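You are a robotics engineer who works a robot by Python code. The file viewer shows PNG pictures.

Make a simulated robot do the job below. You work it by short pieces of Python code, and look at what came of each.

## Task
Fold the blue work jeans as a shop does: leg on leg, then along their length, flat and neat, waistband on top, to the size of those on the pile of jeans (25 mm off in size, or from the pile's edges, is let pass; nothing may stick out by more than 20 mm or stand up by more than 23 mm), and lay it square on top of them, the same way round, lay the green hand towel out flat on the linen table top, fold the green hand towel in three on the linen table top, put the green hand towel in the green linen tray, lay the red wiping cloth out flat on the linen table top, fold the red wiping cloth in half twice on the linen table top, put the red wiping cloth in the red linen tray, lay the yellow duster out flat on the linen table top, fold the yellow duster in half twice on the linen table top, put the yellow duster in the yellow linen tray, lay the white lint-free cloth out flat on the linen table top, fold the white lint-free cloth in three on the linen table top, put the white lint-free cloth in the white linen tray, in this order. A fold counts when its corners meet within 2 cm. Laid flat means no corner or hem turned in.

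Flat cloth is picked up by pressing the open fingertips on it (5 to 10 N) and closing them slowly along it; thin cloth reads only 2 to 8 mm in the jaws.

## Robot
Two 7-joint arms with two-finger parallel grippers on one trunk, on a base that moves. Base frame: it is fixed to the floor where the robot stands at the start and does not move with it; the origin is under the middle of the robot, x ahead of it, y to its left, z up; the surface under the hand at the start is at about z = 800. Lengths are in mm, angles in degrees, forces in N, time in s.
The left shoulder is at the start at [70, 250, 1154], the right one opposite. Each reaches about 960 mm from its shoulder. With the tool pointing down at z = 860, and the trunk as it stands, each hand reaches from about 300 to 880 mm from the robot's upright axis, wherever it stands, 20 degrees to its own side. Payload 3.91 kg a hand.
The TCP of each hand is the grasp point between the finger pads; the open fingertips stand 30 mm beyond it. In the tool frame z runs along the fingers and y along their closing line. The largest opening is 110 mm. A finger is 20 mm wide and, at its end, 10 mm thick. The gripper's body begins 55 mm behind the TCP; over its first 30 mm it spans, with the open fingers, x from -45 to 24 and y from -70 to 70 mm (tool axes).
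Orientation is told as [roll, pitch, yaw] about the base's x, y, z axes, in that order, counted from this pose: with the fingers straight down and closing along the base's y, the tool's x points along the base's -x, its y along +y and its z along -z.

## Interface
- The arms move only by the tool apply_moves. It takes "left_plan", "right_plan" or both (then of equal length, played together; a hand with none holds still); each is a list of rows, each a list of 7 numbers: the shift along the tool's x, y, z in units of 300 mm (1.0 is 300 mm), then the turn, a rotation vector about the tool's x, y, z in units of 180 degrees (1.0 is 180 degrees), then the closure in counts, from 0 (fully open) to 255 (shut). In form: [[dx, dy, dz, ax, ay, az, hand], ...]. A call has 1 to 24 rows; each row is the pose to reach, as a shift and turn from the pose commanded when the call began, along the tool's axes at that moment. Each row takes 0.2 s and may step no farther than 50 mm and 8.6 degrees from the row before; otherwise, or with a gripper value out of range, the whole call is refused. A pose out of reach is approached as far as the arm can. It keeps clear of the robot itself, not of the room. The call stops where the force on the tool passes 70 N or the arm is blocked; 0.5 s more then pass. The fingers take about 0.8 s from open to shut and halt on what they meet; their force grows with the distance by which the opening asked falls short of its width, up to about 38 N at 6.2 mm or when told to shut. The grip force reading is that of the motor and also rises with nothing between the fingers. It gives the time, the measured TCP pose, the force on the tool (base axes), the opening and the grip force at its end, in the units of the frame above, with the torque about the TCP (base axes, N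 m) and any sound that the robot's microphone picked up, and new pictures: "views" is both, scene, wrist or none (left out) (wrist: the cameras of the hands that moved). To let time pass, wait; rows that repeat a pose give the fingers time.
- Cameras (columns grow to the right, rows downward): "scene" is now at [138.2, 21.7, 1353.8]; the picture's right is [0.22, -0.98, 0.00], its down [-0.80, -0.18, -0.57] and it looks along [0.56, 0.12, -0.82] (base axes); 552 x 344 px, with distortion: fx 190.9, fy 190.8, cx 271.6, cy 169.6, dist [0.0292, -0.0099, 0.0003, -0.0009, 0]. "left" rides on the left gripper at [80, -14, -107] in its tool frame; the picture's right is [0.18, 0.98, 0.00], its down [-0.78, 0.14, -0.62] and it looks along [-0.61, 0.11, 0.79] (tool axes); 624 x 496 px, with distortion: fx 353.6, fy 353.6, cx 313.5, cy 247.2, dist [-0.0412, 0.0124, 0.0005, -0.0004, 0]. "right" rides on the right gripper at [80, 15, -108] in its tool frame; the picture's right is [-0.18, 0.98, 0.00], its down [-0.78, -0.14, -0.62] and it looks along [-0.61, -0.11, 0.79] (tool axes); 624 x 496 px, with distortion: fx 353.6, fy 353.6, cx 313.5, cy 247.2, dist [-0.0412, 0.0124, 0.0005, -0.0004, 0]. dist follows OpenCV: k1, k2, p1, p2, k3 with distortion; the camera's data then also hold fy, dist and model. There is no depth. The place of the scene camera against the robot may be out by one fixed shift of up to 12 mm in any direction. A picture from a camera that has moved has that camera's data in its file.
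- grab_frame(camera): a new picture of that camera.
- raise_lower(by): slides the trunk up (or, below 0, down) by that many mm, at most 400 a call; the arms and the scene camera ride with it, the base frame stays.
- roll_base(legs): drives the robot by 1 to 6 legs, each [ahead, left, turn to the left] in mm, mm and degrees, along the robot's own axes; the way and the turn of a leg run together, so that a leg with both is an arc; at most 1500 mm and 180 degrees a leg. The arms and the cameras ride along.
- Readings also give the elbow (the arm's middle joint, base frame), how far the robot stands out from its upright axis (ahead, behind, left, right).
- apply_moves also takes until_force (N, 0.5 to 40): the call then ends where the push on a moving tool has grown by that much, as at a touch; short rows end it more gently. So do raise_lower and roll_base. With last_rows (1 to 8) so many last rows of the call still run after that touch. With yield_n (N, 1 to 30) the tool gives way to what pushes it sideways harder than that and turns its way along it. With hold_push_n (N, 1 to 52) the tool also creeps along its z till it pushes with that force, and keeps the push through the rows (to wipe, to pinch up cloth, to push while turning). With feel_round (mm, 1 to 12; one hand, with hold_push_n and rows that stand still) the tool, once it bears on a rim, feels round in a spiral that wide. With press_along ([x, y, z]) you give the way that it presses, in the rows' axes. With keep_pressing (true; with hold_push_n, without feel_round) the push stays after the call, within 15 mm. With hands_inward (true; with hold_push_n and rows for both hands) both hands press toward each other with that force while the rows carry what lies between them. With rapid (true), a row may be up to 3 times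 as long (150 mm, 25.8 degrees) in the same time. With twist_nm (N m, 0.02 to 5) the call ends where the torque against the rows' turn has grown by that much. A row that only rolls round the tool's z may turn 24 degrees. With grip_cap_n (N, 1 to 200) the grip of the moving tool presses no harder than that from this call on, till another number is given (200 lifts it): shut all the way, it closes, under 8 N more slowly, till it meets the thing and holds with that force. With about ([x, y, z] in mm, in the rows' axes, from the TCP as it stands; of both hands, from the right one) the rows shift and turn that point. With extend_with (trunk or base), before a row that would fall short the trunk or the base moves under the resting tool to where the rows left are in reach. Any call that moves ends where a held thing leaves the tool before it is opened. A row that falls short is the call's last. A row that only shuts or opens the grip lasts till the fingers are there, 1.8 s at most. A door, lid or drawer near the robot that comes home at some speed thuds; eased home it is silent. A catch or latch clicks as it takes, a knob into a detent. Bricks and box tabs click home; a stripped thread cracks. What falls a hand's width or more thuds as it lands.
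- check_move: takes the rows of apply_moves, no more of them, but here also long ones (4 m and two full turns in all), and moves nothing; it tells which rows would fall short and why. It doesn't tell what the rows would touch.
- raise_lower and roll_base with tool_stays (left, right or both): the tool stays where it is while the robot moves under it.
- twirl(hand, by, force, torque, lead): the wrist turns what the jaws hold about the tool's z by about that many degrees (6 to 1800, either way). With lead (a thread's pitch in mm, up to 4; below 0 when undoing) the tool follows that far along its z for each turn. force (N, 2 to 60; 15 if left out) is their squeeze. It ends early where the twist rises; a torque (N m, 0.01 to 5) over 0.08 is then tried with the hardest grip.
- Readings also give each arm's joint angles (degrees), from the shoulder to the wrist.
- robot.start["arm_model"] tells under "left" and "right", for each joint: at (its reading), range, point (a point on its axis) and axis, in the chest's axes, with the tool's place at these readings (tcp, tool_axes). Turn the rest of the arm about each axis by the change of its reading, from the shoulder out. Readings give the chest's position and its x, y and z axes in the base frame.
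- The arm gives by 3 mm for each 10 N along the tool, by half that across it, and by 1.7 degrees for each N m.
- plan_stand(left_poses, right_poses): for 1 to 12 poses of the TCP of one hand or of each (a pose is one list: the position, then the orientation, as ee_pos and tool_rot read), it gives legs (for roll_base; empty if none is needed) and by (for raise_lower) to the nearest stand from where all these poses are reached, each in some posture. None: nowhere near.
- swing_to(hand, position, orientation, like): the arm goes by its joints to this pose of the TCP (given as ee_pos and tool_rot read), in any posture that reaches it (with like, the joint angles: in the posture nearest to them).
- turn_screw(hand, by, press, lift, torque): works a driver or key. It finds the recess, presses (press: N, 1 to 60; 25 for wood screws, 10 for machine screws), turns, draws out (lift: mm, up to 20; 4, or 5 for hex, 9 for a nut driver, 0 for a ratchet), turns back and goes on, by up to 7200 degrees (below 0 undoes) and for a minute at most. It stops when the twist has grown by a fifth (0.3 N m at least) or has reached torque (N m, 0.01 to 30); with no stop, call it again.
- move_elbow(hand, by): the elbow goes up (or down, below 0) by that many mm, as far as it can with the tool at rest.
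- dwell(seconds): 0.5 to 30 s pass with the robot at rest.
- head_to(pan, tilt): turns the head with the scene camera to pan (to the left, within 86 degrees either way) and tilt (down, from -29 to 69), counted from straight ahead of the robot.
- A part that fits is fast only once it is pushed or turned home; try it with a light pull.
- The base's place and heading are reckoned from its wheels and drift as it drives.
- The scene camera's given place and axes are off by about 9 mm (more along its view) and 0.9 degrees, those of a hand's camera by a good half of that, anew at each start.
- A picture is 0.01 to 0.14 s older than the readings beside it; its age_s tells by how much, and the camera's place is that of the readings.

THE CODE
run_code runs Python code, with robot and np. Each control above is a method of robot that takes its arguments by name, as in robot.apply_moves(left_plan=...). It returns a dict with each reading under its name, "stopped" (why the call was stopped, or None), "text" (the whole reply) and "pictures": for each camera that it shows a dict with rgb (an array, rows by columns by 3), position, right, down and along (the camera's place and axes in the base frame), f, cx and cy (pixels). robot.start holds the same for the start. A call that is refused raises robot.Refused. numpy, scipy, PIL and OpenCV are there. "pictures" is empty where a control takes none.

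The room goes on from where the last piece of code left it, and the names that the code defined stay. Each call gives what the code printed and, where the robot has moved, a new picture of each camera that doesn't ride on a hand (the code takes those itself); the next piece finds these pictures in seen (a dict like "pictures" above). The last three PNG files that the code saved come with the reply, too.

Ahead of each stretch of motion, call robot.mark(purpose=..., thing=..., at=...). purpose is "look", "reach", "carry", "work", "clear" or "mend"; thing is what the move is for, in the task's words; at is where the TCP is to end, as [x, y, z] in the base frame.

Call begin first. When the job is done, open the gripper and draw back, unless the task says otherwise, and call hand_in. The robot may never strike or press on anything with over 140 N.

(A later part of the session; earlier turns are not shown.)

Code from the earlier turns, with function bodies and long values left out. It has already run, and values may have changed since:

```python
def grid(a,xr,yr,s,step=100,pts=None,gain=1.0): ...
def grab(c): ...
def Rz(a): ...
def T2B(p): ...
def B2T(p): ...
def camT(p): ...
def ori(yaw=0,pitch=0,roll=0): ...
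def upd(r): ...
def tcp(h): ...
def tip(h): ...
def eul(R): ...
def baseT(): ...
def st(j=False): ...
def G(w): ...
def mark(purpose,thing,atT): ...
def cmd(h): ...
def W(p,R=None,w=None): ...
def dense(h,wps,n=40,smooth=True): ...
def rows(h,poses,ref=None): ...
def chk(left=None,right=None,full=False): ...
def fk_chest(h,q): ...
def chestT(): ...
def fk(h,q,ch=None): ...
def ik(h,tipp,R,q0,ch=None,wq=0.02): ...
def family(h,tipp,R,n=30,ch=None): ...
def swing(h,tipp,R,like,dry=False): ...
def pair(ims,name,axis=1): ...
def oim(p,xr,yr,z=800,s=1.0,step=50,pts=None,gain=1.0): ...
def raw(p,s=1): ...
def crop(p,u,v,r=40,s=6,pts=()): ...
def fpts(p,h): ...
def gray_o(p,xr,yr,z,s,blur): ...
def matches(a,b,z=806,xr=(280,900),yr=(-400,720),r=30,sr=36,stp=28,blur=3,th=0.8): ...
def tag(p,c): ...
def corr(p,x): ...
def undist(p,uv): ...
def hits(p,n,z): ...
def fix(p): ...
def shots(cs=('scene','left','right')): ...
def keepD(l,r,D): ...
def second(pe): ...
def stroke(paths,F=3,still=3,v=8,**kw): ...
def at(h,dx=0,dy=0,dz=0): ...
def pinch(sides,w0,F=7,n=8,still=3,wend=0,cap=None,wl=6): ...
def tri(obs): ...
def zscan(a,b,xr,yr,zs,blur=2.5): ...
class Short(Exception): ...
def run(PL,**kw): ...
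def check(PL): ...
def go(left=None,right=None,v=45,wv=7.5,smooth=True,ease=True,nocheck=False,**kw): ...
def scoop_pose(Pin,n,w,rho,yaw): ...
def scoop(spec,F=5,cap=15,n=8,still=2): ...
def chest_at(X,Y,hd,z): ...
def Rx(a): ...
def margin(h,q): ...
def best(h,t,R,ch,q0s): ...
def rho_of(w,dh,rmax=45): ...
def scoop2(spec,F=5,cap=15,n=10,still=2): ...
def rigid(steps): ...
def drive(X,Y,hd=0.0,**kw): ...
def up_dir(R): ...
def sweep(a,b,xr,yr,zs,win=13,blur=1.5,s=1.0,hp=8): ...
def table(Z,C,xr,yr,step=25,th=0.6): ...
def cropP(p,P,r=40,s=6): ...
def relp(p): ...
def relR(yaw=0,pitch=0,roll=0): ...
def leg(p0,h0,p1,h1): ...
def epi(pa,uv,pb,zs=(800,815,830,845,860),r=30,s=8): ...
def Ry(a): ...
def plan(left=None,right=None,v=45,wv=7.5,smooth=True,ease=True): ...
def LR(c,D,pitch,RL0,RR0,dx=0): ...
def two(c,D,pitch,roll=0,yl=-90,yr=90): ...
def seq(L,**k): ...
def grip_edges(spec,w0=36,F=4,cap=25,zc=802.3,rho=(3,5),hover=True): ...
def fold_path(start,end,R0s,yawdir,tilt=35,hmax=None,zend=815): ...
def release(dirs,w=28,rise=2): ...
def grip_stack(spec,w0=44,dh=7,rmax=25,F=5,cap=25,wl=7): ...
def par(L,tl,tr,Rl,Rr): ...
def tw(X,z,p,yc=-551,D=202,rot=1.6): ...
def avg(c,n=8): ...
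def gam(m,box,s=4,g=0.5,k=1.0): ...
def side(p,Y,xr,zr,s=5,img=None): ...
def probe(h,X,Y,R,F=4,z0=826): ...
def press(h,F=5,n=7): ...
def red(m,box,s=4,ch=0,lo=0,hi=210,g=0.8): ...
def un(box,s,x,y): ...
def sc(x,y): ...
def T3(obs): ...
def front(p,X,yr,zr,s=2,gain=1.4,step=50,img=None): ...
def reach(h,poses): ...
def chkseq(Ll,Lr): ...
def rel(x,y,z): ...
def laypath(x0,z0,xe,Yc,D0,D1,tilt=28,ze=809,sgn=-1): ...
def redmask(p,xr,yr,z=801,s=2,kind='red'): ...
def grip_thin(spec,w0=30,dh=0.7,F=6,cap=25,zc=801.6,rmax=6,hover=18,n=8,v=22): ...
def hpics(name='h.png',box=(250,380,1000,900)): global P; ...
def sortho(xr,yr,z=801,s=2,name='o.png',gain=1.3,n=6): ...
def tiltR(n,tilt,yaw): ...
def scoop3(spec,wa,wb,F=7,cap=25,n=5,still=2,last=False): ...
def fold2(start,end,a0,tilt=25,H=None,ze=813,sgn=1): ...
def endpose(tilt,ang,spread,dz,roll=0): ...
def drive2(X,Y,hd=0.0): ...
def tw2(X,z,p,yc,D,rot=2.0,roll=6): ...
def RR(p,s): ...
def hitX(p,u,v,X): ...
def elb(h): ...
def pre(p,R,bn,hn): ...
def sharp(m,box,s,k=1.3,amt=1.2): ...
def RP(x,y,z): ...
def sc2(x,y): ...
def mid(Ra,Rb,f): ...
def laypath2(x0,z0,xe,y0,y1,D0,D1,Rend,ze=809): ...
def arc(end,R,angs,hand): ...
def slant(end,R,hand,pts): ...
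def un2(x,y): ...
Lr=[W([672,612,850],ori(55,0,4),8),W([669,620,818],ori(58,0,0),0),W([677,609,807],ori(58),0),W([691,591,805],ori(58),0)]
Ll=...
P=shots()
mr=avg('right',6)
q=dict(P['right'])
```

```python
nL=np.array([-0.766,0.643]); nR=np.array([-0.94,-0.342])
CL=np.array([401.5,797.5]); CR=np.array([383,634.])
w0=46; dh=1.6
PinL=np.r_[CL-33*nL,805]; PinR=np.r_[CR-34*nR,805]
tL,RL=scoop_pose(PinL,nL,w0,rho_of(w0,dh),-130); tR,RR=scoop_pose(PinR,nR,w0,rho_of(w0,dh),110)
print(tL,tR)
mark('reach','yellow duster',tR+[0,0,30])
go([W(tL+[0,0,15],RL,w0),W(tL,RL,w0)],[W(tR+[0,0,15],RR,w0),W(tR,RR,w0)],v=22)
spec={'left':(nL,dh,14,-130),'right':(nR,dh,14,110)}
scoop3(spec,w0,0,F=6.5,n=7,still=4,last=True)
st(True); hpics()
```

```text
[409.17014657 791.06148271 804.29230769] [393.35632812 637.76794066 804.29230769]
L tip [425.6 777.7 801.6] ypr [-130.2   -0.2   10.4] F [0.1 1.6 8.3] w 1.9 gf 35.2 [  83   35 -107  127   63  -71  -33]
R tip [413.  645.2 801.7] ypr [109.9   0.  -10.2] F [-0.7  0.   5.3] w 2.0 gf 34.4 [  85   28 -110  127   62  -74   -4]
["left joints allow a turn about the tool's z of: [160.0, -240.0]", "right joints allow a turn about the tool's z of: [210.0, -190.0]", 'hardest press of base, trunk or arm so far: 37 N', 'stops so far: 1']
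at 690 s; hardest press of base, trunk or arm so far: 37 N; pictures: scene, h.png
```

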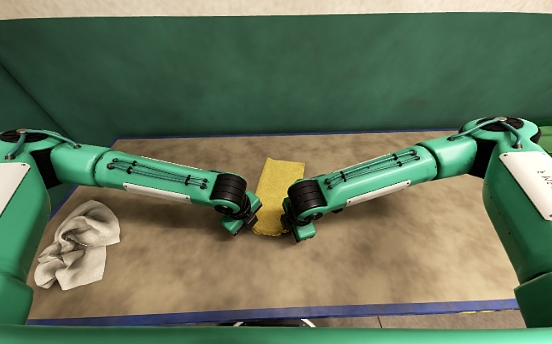

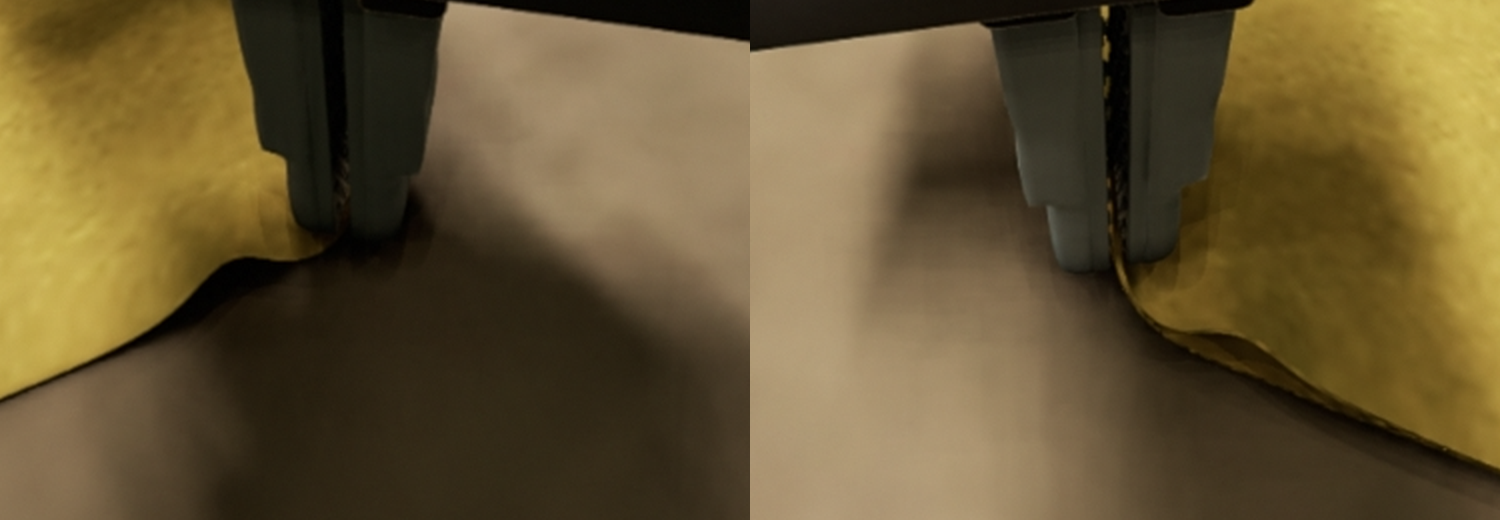

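```python
def fold3(start,end,a0,rot,tilt=25,ze=813,prof=None,sgn=1):
    out={}
    prof=prof or [(0.03,0.055,0.95,-0.3),(0.2,0.24,0.6,-0.1),(0.38,0.41,0.2,0.1),(0.5,0.485,0,0.3),(0.62,0.41,-0.25,0.5),(0.8,0.235,-0.65,0.8),(0.93,0.10,-0.95,1)]
    for h,s in (('left',1),('right',-1)):
        a=np.array(start[h][:2],float); e=np.array(end[h],float); L=np.linalg.norm(e-a); wp=[]
        for f,g,k,tl in prof:
            ang=np.radians(a0*k); yaw=-s*(90+sgn*a0*k)
            n=[sgn*np.cos(ang),-s*np.sin(ang)]
            R=scoop_pose([0,0,0],n,0,tilt*tl,yaw)[1]
            R=Rz(rot)@Rx(-s*8*(1-abs(k)))@R
            wp.append(W(np.r_[a+(e-a)*f,ze if g is None else max(ze,802+L*g)],R))
        out[h]=wp
    return out
start={h:tip(h) for h in ('left','right')}; endY={'left':(706,727.5),'right':(684.5,598.5)}
F3=fold3(start,endY,30,-10)
for h in F3: print([ (np.round(w[0]).tolist(),np.round(eul(w[1])).tolist()) for w in F3[h]])
chk(F3['left'],F3['right'])
mr=avg('right',6); gam(mr,(260,270,380,380),8,0.5,1.5).save('z.png')
```

```text
[([434.0, 776.0, 818.0], [-129.0, -0.0, 8.0]), ([482.0, 768.0, 870.0], [-118.0, -3.0, 3.0]), ([532.0, 759.0, 919.0], [-106.0, -6.0, -2.0]), ([566.0, 753.0, 940.0], [-100.0, -8.0, -8.0]), ([599.0, 747.0, 919.0], [-92.0, -6.0, -13.0]), ([650.0, 738.0, 869.0], [-80.0, -3.0, -21.0]), ([686.0, 731.0, 830.0], [-71.0, -0.0, -25.0])]
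[([421.0, 644.0, 817.0], [109.0, -0.0, -8.0]), ([467.0, 636.0, 868.0], [98.0, -3.0, -3.0]), ([516.0, 627.0, 915.0], [86.0, -6.0, 2.0]), ([549.0, 622.0, 936.0], [80.0, -8.0, 7.0]), ([581.0, 616.0, 915.0], [72.0, -6.0, 13.0]), ([630.0, 608.0, 867.0], [60.0, -3.0, 21.0]), ([665.0, 602.0, 830.0], [51.0, -0.0, 25.0])]
11 rows; every row is in reach
at 690 s; hardest press of base, trunk or arm so far: 37 N; pictures: scene, z.png
```

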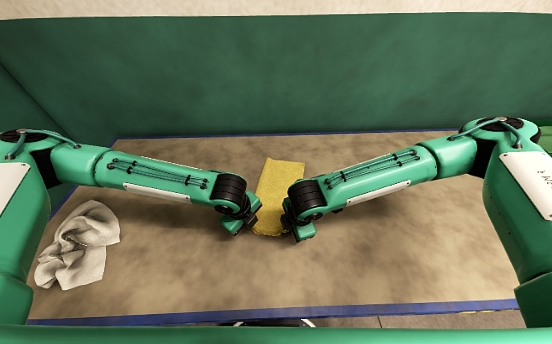

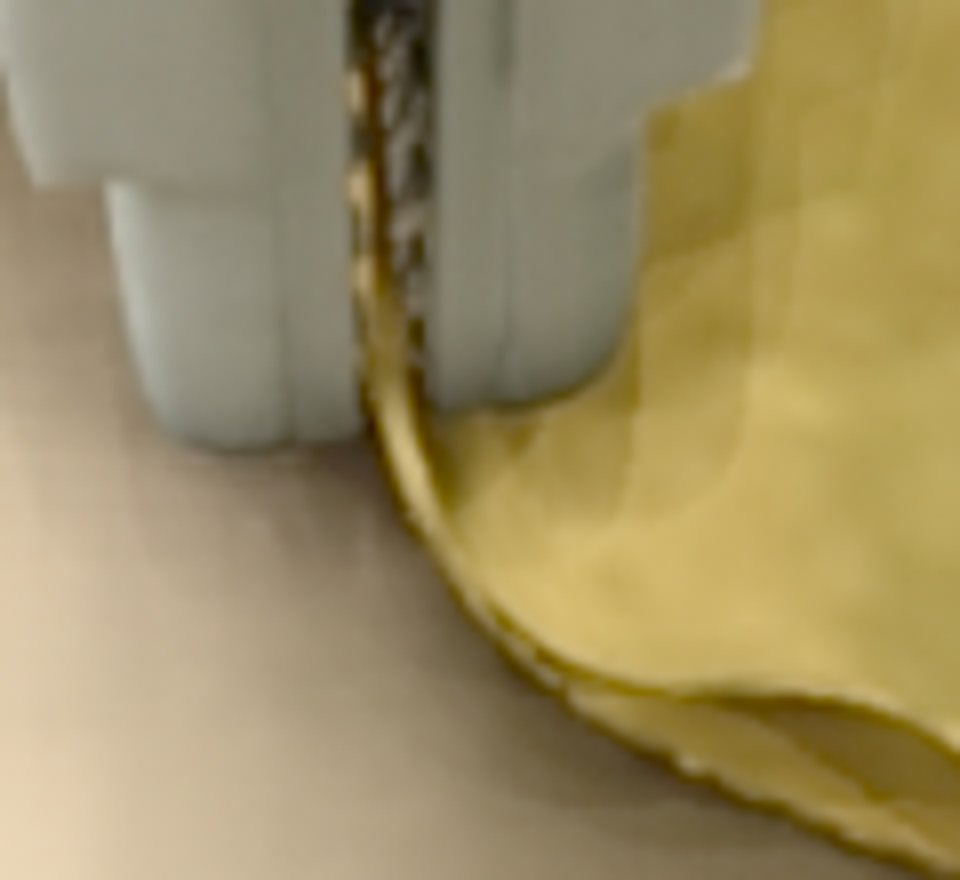

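```python
mark('work','yellow duster',[684,598,840])
go(F3['left'],F3['right'],v=22,wv=5)
st(True)
P=shots()
pair([raw(P['left'],1.5).rotate(180),raw(P['right'],1.5).rotate(180)],'h.png')
q=sortho((480,800),(520,830),z=802,s=3)
```

```text
L tip [687.8 730.3 831.7] ypr [-71.5  -0.3 -24.9] F [ 0.3  0.7 -0.2] w 1.9 gf 22.9 [ 82   6 -95  43 109 -94 -35]
R tip [667.5 599.8 827.8] ypr [51.5 -0.6 25.3] F [-0.6  0.1  0.6] w 2.4 gf 23.4 [ 82  22 -96  62 112 -84 -14]
["left joints allow a turn about the tool's z of: [130.0, -210.0]", "right joints allow a turn about the tool's z of: [200.0, -160.0]", 'hardest press of base, trunk or arm so far: 37 N', 'stops so far: 1']
at 694 s; hardest press of base, trunk or arm so far: 37 N; pictures: scene, h.png, o.png
```

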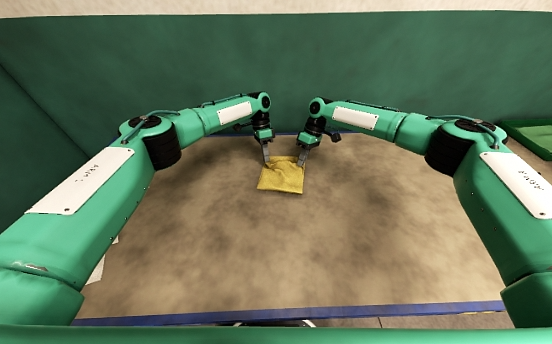

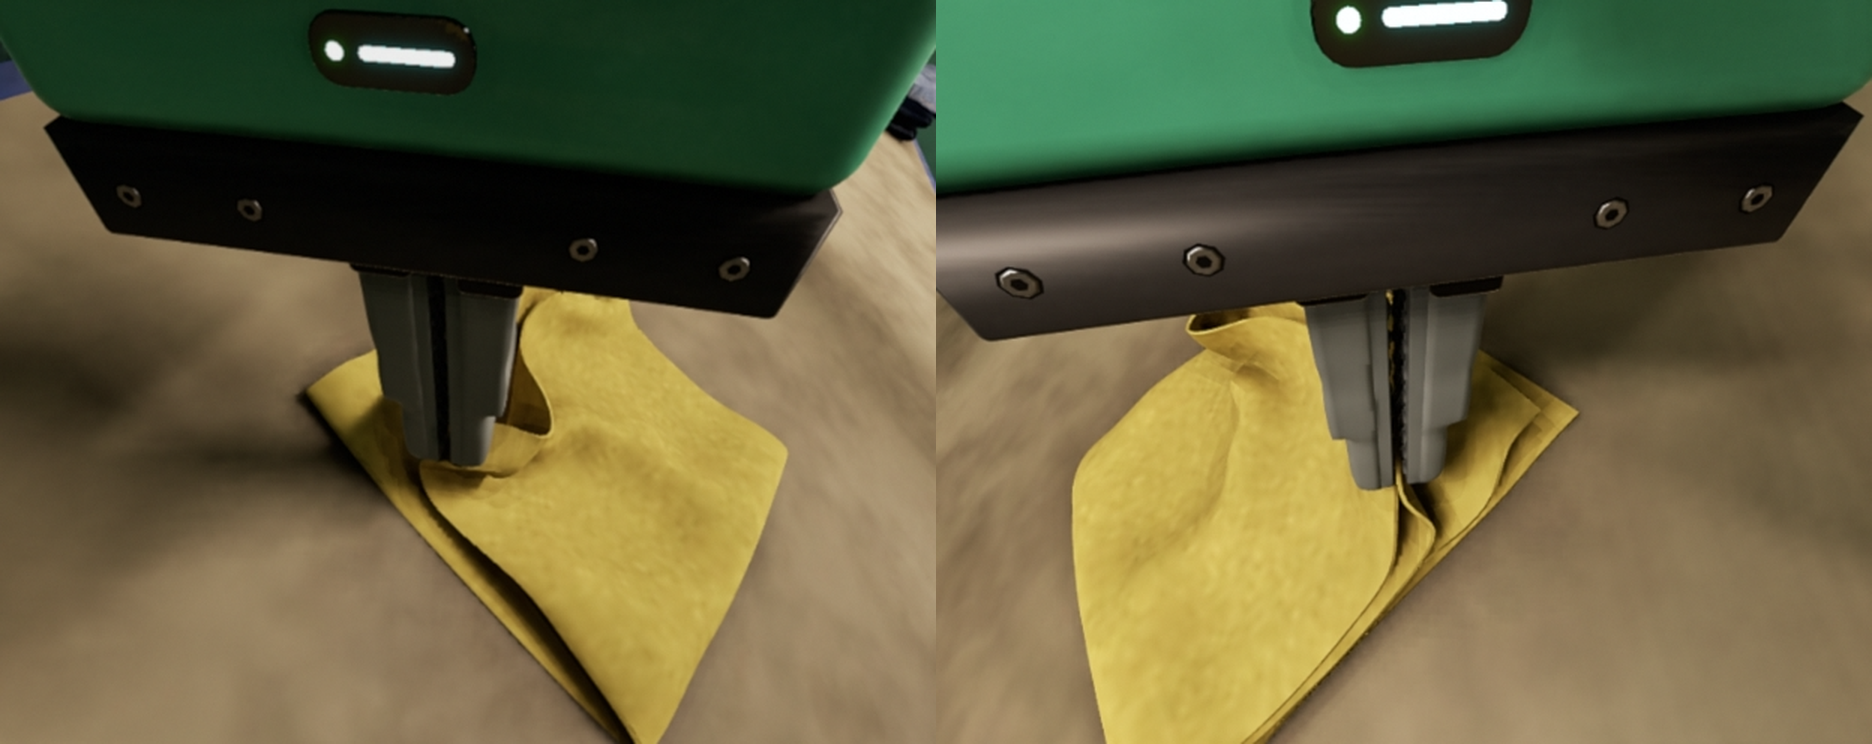

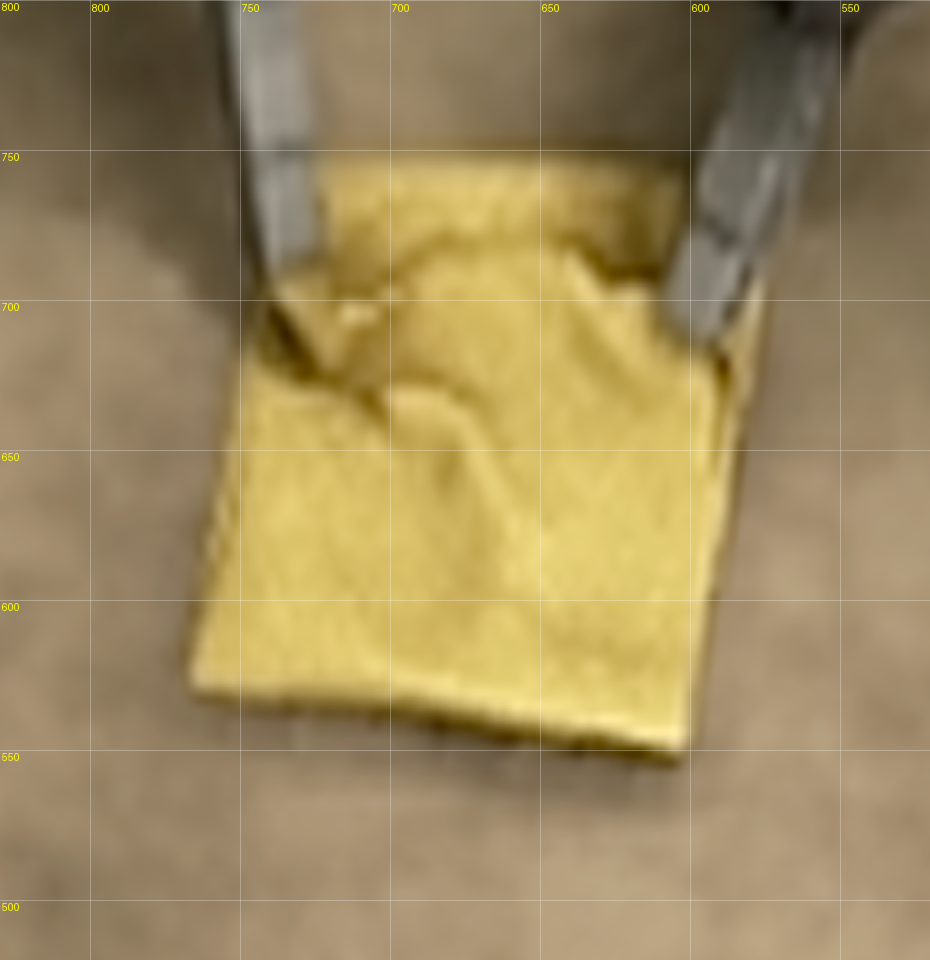

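```python
pair([oim(P['left'],(540,770),(680,800),802,4,step=20),oim(P['right'],(520,750),(540,660),802,4,step=20)],'o.png')
```

```text
at 694 s; hardest press of base, trunk or arm so far: 37 N; pictures: o.png
```

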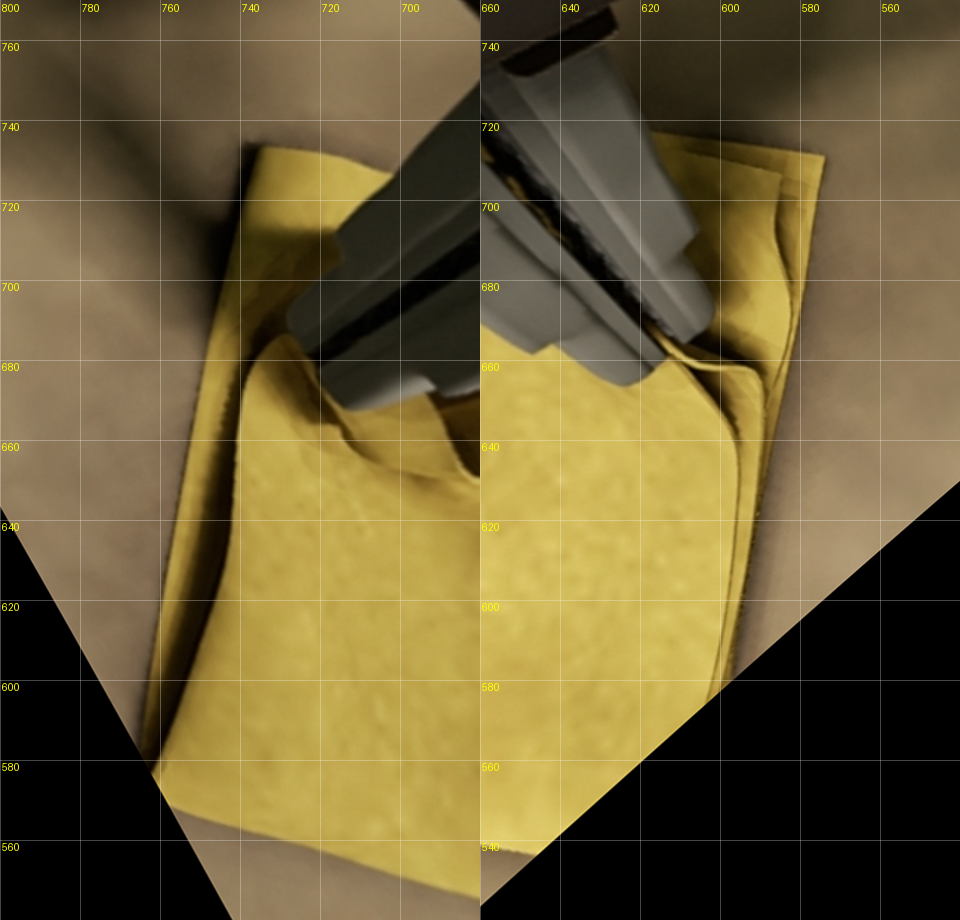

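```python
RLe=Rz(-10)@tiltR([np.cos(np.radians(30)),0.5],25,-60); RRe=Rz(-10)@tiltR([np.cos(np.radians(30)),-0.5],25,60)
print(np.round(eul(RLe)),np.round(eul(RRe)))
go([W([699,730.5,822],RLe),W([708,730,814],RLe)],[W([677,598.5,820],RRe),W([685,597,813],RRe)],v=10)
st()
P=shots()
pair([raw(P['left'],1.5).rotate(180),raw(P['right'],1.5).rotate(180)],'h.png')
q=sortho((480,800),(520,830),z=802,s=3)
```

```text
[-70.   0. -25.] [50.  0. 25.]
L tip [708.2 730.6 812.7] ypr [-70.    0.2 -24.8] F [-0.4  1.   0.6] w 1.9 gf 22.3 
R tip [685.7 597.2 814.7] ypr [50.3  0.  25.1] F [0.3 0.  0.2] w 2.4 gf 23.5 
["left joints allow a turn about the tool's z of: [130.0, -210.0]", "right joints allow a turn about the tool's z of: [200.0, -150.0]", 'hardest press of base, trunk or arm so far: 37 N', 'stops so far: 1']
at 696 s; hardest press of base, trunk or arm so far: 37 N; pictures: scene, h.png, o.png
```

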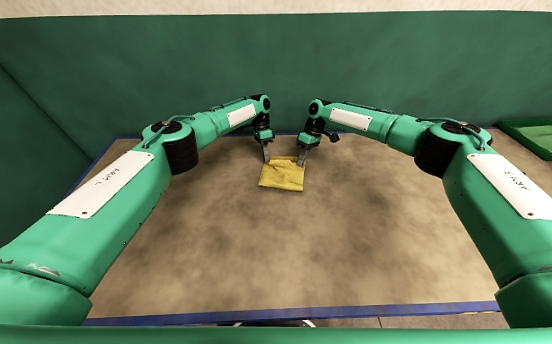

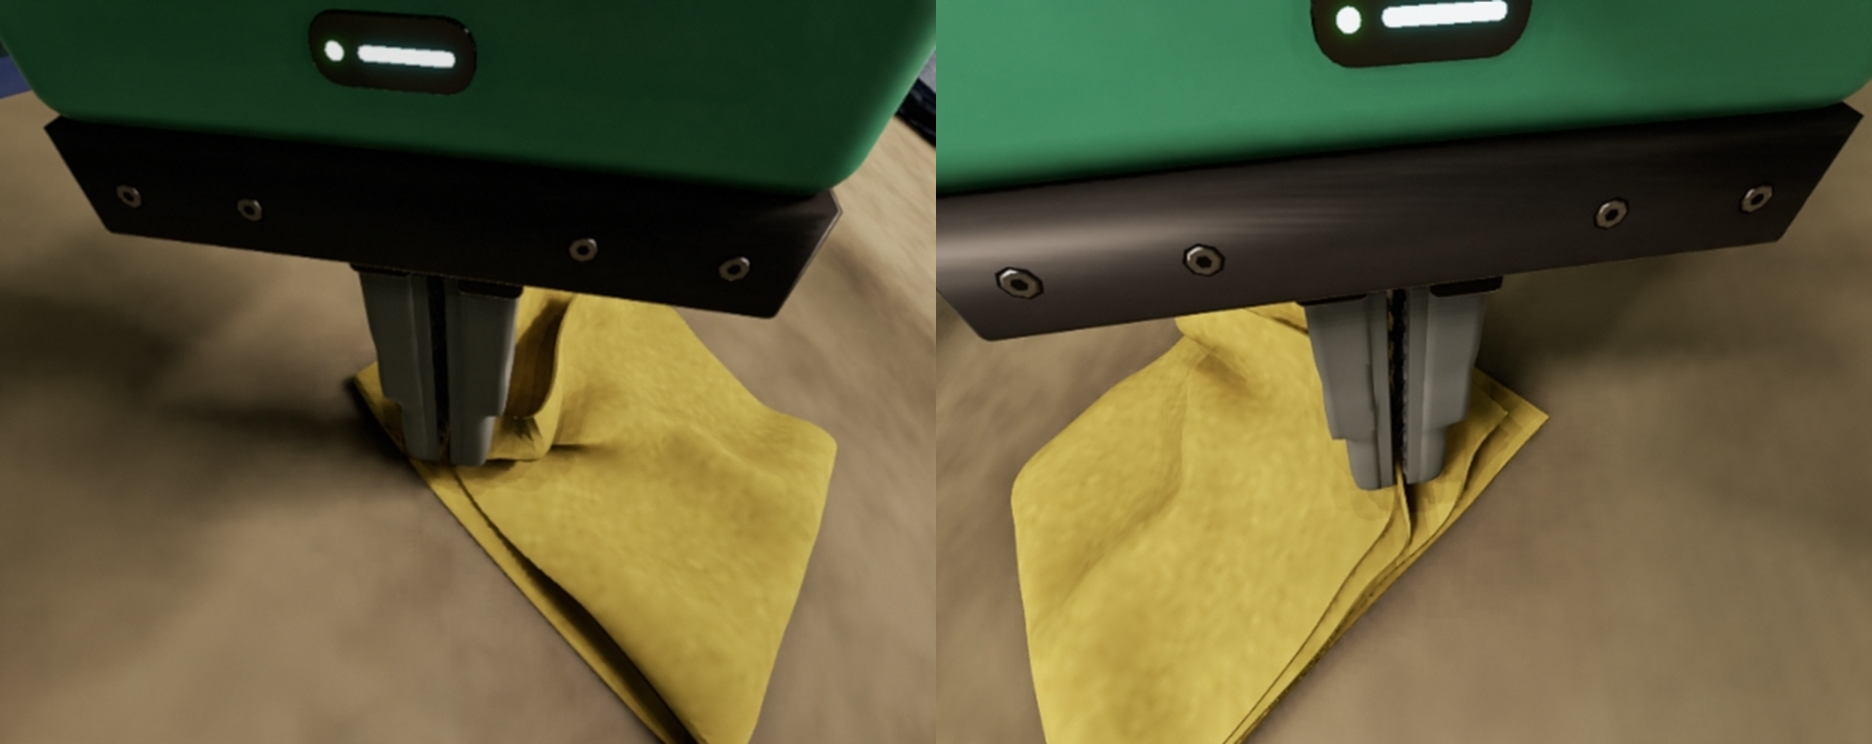

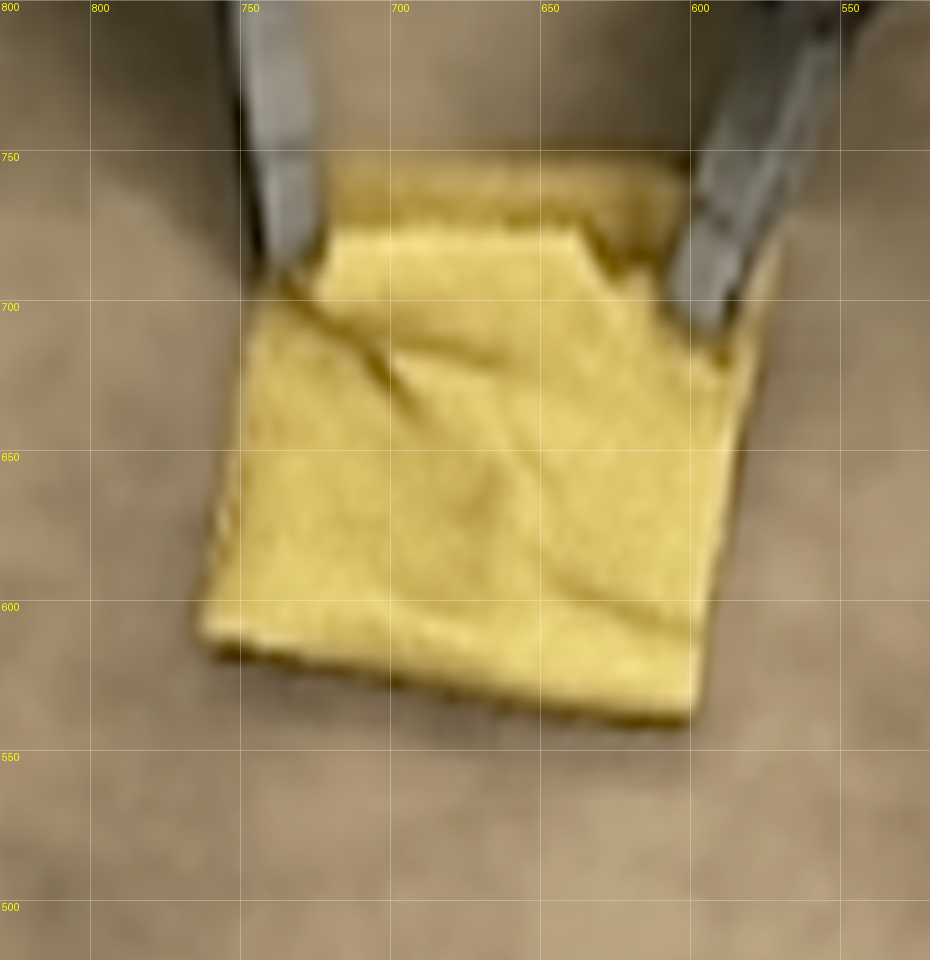

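```python
st(True)
P=shots()
pair([oim(P['left'],(560,790),(680,800),802,4,step=20),oim(P['right'],(540,770),(540,660),802,4,step=20)],'o.png')
ml=avg('left',6); mr=avg('right',6)
pair([gam(ml,(220,190,440,380),4,0.6,1.3),gam(mr,(150,190,420,400),4,0.6,1.2)],'z.png')
```

```text
L tip [708.2 730.6 812.7] ypr [-70.    0.2 -24.8] F [-0.4  1.   0.6] w 1.9 gf 22.3 [ 80   0 -95  30 108 -95 -41]
R tip [685.7 597.2 814.7] ypr [50.3  0.  25.1] F [0.3 0.  0.2] w 2.4 gf 23.5 [ 81  19 -96  56 112 -84 -17]
["left joints allow a turn about the tool's z of: [130.0, -210.0]", "right joints allow a turn about the tool's z of: [200.0, -150.0]", 'hardest press of base, trunk or arm so far: 37 N', 'stops so far: 1']
at 696 s; hardest press of base, trunk or arm so far: 37 N; pictures: o.png, z.png
```

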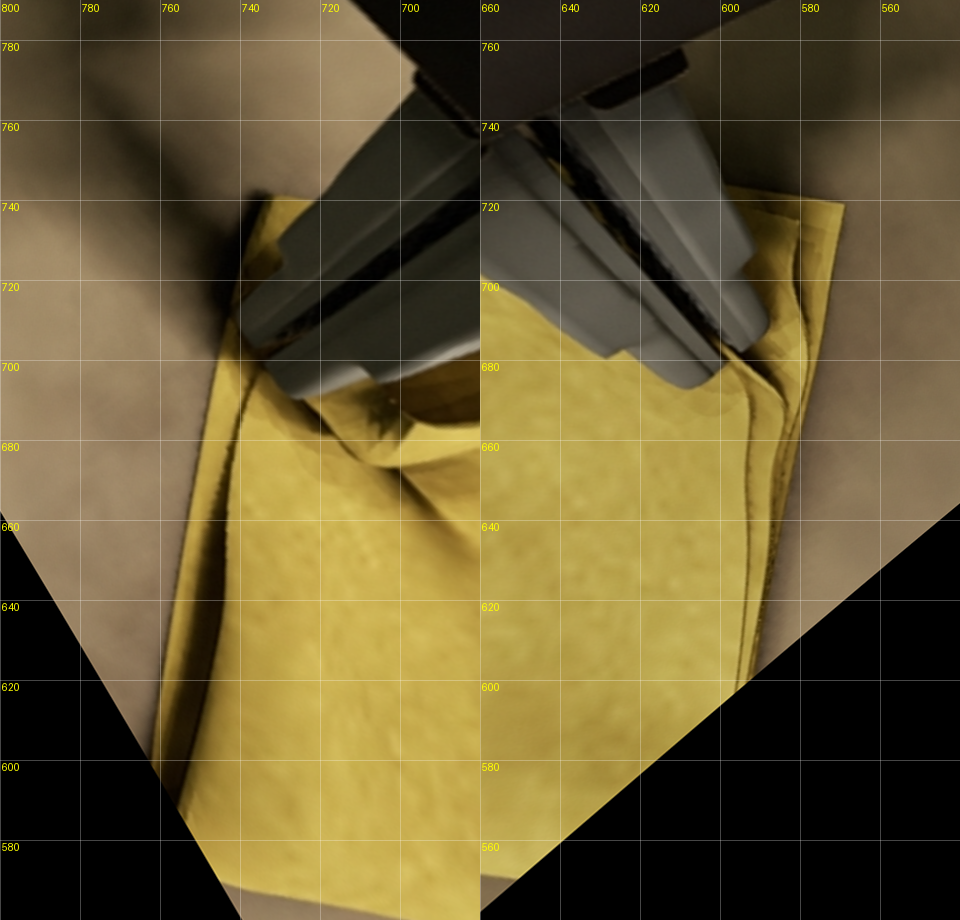

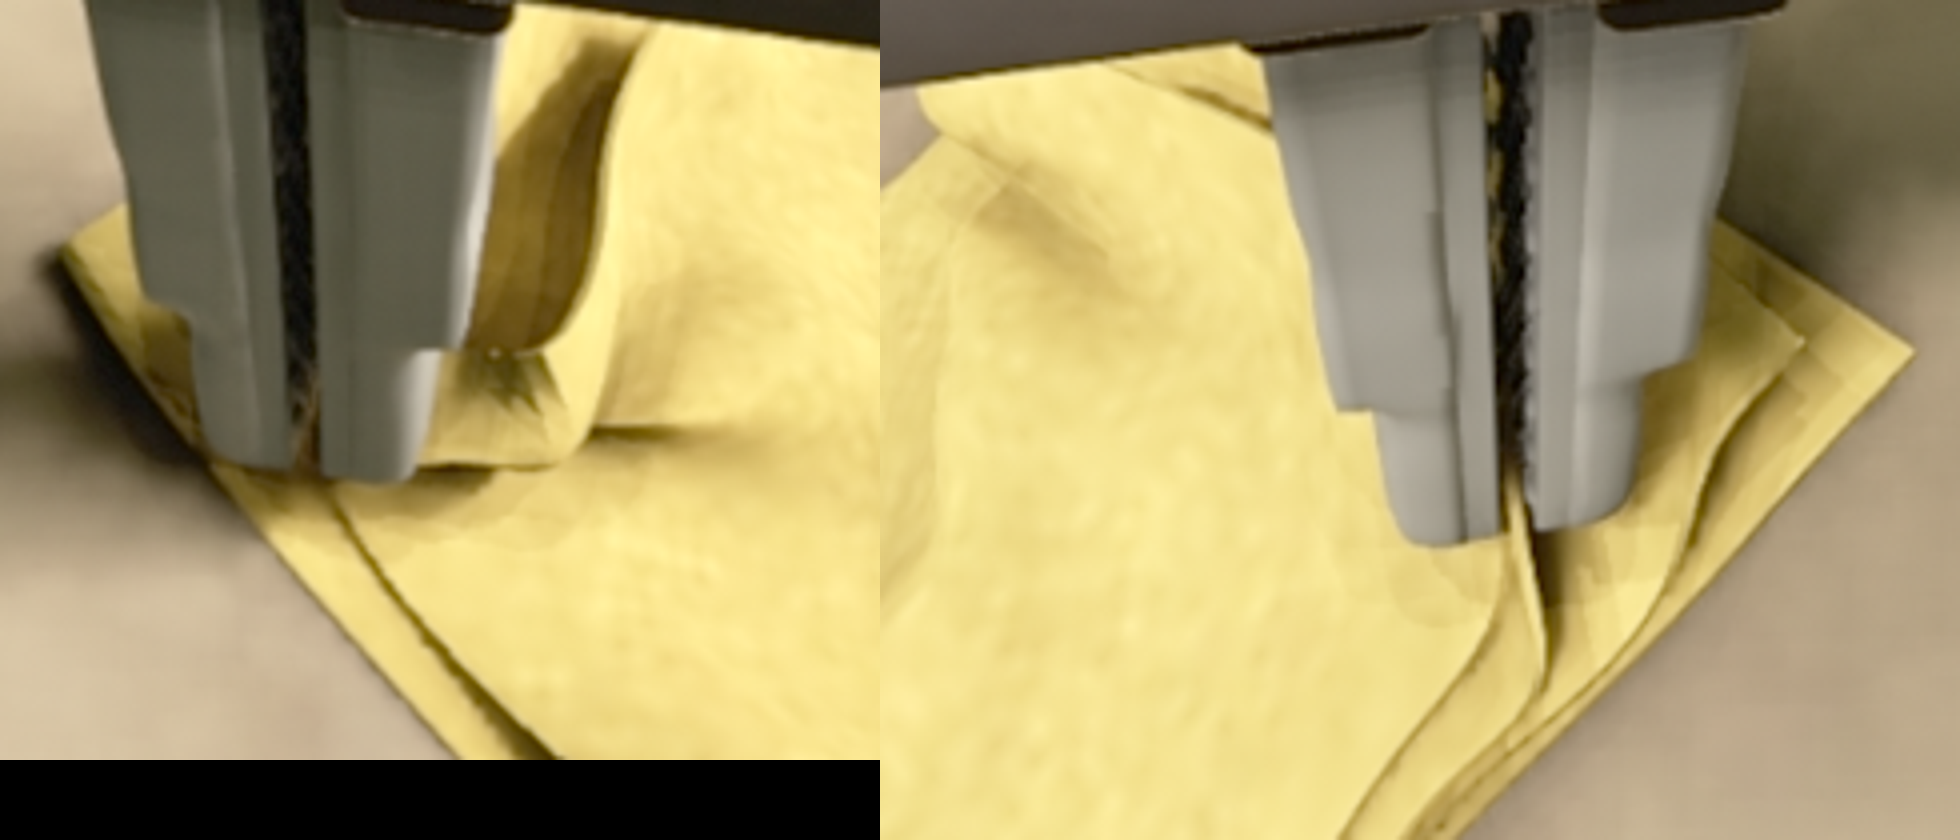

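```python
dl=np.array([0.94,0.34]); dr=np.array([0.766,-0.643])
mark('clear','yellow duster',[700,590,900])
tl=at('left'); tr=at('right')
Ll=[W(tl+np.r_[dl*6,1],None,10),W(tl+np.r_[dl*13,5],None,26),W(tl+np.r_[dl*24,12],None,30),W(tl+np.r_[dl*28,36],None,34)]
Lr=[W(tr+np.r_[dr*6,0],None,10),W(tr+np.r_[dr*13,4],None,26),W(tr+np.r_[dr*24,10],None,30),W(tr+np.r_[dr*28,34],None,34)]
go(Ll,Lr,v=12,ease=False)
st(True)
P=shots()
pair([raw(P['left'],1.5).rotate(180),raw(P['right'],1.5).rotate(180)],'h.png')
pair([oim(P['left'],(560,790),(660,800),802,4,step=20),oim(P['right'],(540,770),(540,680),802,4,step=20)],'o.png')
```

```text
Traceback (most recent call last):
  File "code232", line 6, in <module>
    go(Ll,Lr,v=12,ease=False)
    ~~^^^^^^^^^^^^^^^^^^^^^^^
  File "code32", line 9, in go
    if 'every row is in reach' not in t: raise Short('NOT MOVED: '+t)
                                         ^^^^^^^^^^^^^^^^^^^^^^^^^^^^
Short: NOT MOVED: left hand would fall short: row 3, 4, 5 (row 3: the arm is stretched; short by 10.0 mm and 0.0 degrees; the last pose is in reach with the trunk moved by -50.0 mm; with extend_with the robot looks for a place from which the rows are in reach)
at 696 s; hardest press of base, trunk or arm so far: 37 N; pictures: scene
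```

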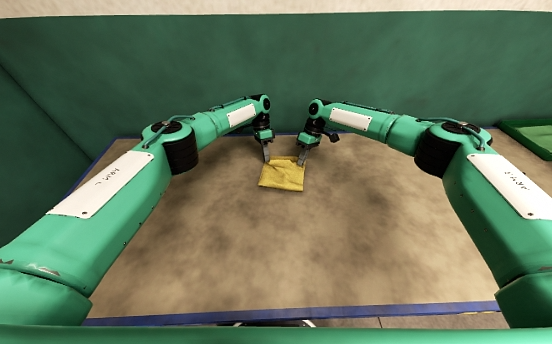

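```python
def RLt(t): return Rz(-10)@tiltR([np.cos(np.radians(30)),0.5],t,-60)
Ll=[W(tl+np.r_[dl*6,1],RLt(23.5),10),W(tl+np.r_[dl*13,4],RLt(22),26),W(tl+np.r_[dl*24,12],RLt(19),30),W(tl+np.r_[dl*28,36],RLt(15),34)]
go(Ll,Lr,v=12,ease=False)
st(True)
P=shots()
pair([raw(P['left'],1.5).rotate(180),raw(P['right'],1.5).rotate(180)],'h.png')
pair([oim(P['left'],(560,790),(660,800),802,4,step=20),oim(P['right'],(540,770),(540,680),802,4,step=20)],'o.png')
```

```text
L tip [733.  741.3 850.3] ypr [-69.8  -0.1 -15.3] F [-0.2  0.4 -0.4] w 34.4 gf 0.1 [ 85   4 -98  39 106 -90 -36]
R tip [706.2 580.4 849. ] ypr [50.3  0.5 25. ] F [-0.2  0.4 -0.3] w 33.8 gf 0.0 [ 83  19 -94  51 112 -89 -19]
["left joints allow a turn about the tool's z of: [130.0, -210.0]", "right joints allow a turn about the tool's z of: [200.0, -150.0]", 'hardest press of base, trunk or arm so far: 37 N', 'stops so far: 1']
at 698 s; hardest press of base, trunk or arm so far: 37 N; pictures: scene, h.png, o.png
```

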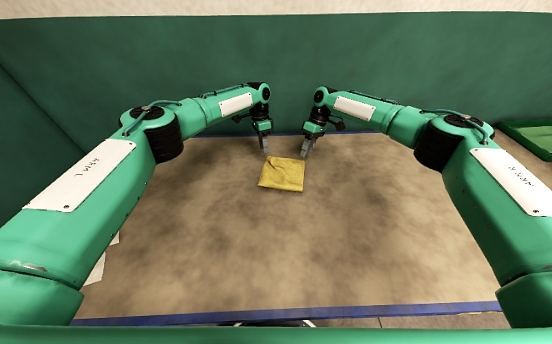

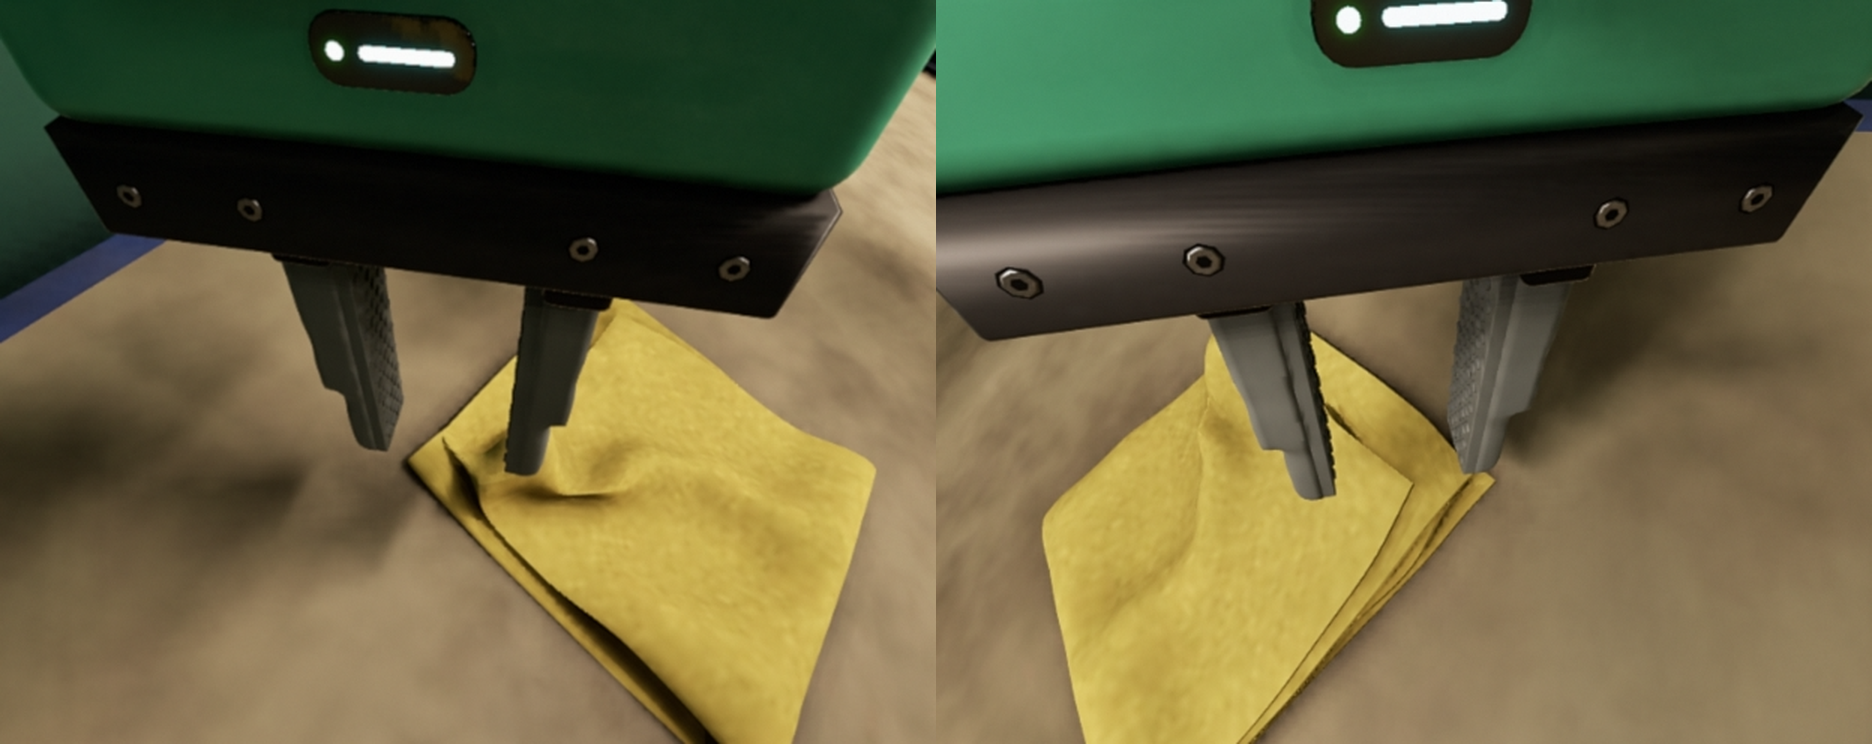

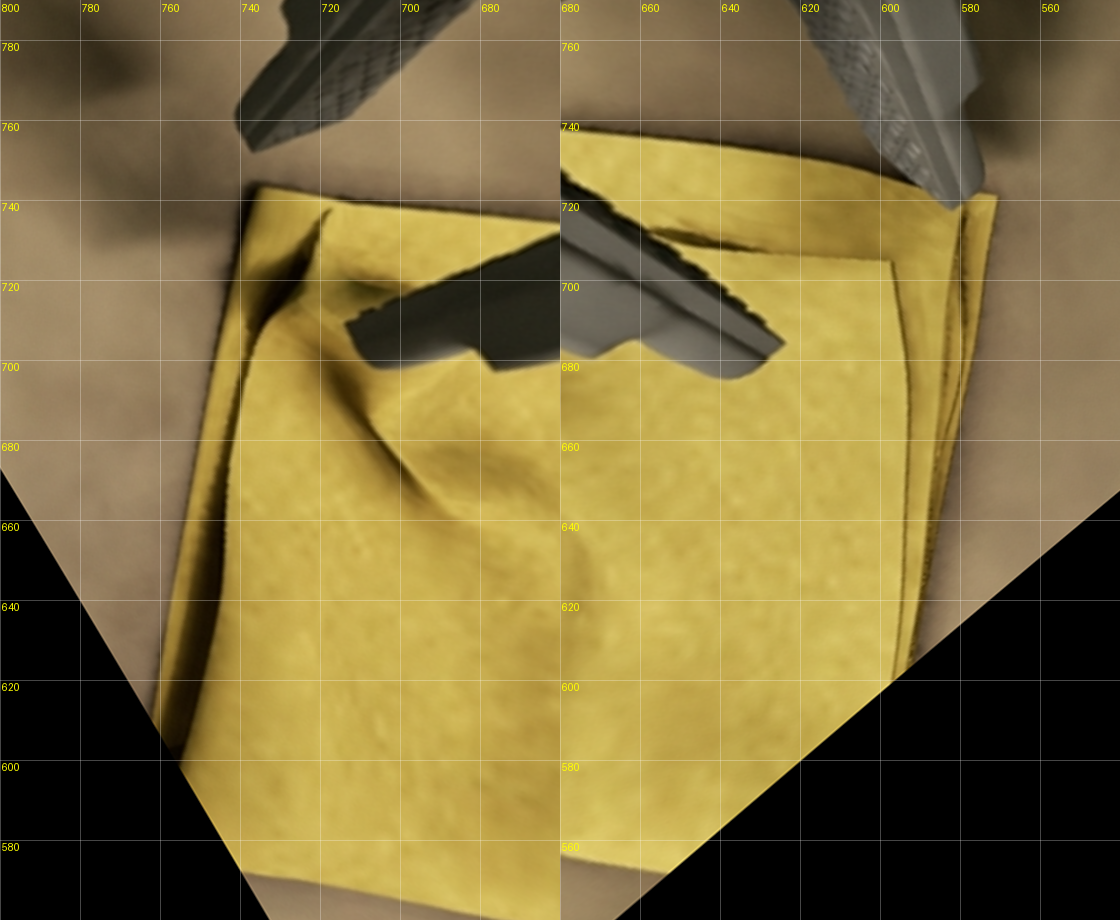

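```python
ml=avg('left',8); mr=avg('right',8)
bl=(260,260,430,380); br=(230,240,400,420)
pair([gam(ml,bl,6,0.7,1.2),gam(mr,br,6,0.8,1.1)],'z.png')
q=sortho((530,790),(540,790),z=804,s=4)
Z,C=sweep(P['left'],P['right'],(560,750),(570,750),np.arange(796,835,1.0),win=6,blur=1.0,hp=5)
table(Z,C,(560,750),(570,750),step=12,th=0.45)
```

```text
738  726  714  702  690  678  666  654  642  630  618  606  594  582
738    .    .    .    .    .  796  796    .    .    .    .    .    .    .
726    .    .    .    .    .    .    .    .    .    .    .    .    .    .
714  823    .    .    .    .    .    .    .    .    .    .    .    .    .
702    .    .  813  828  828  796    .    .    .    .    .    .    .    .
690  805  820    .  822  827    .    .    .    .    .    .  806    .    .
678  805    .  813    .  815  813    .    .    .    .    .  806  806    .
666  806  807    .    .  813  812    .    .    .    .    .  807  810  803
654  808    .    .    .  812  813    .    .  804  804  804    .    .  805
642  811  814  815    .    .    .  811    .  804  803  804  805  805  805
630  814  815    .  805  804  806  809  811  804  803  804  805  804    .
618  818  817  811  806  806  807  809  811    .  804  805  804    .    .
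606    .  824    .    .  809  807  814    .    .    .    .    .    .  822
594  815  818  819  818  816  813  816  816    .    .    .    .    .    .
582    .    .  816  817  816  817  818  819    .  834    .    .    .    .
570  831    .  816  816  816  816  816  816    .    .  834    .    .    .
at 698 s; hardest press of base, trunk or arm so far: 37 N; pictures: o.png
```

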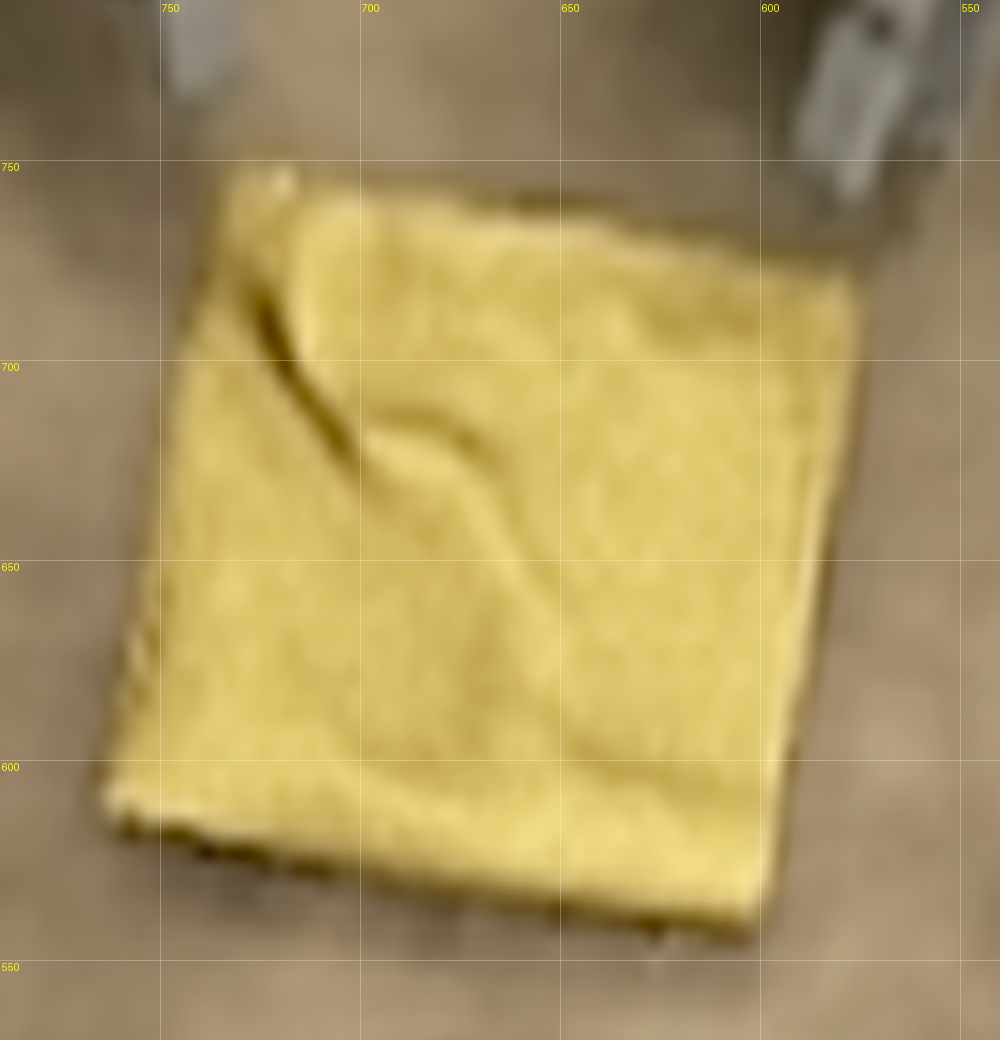

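View /tmp/z.png

```text
The path /tmp/z.png does not exist. Please provide a valid path.
```

```python
pair([gam(ml,bl,6,0.7,1.2),gam(mr,br,6,0.8,1.1)],'z2.png')
gam(mr,(150,200,300,330),7,0.8,1.1).save('z3.png')
```

```text
at 698 s; hardest press of base, trunk or arm so far: 37 N; pictures: z3.png
```

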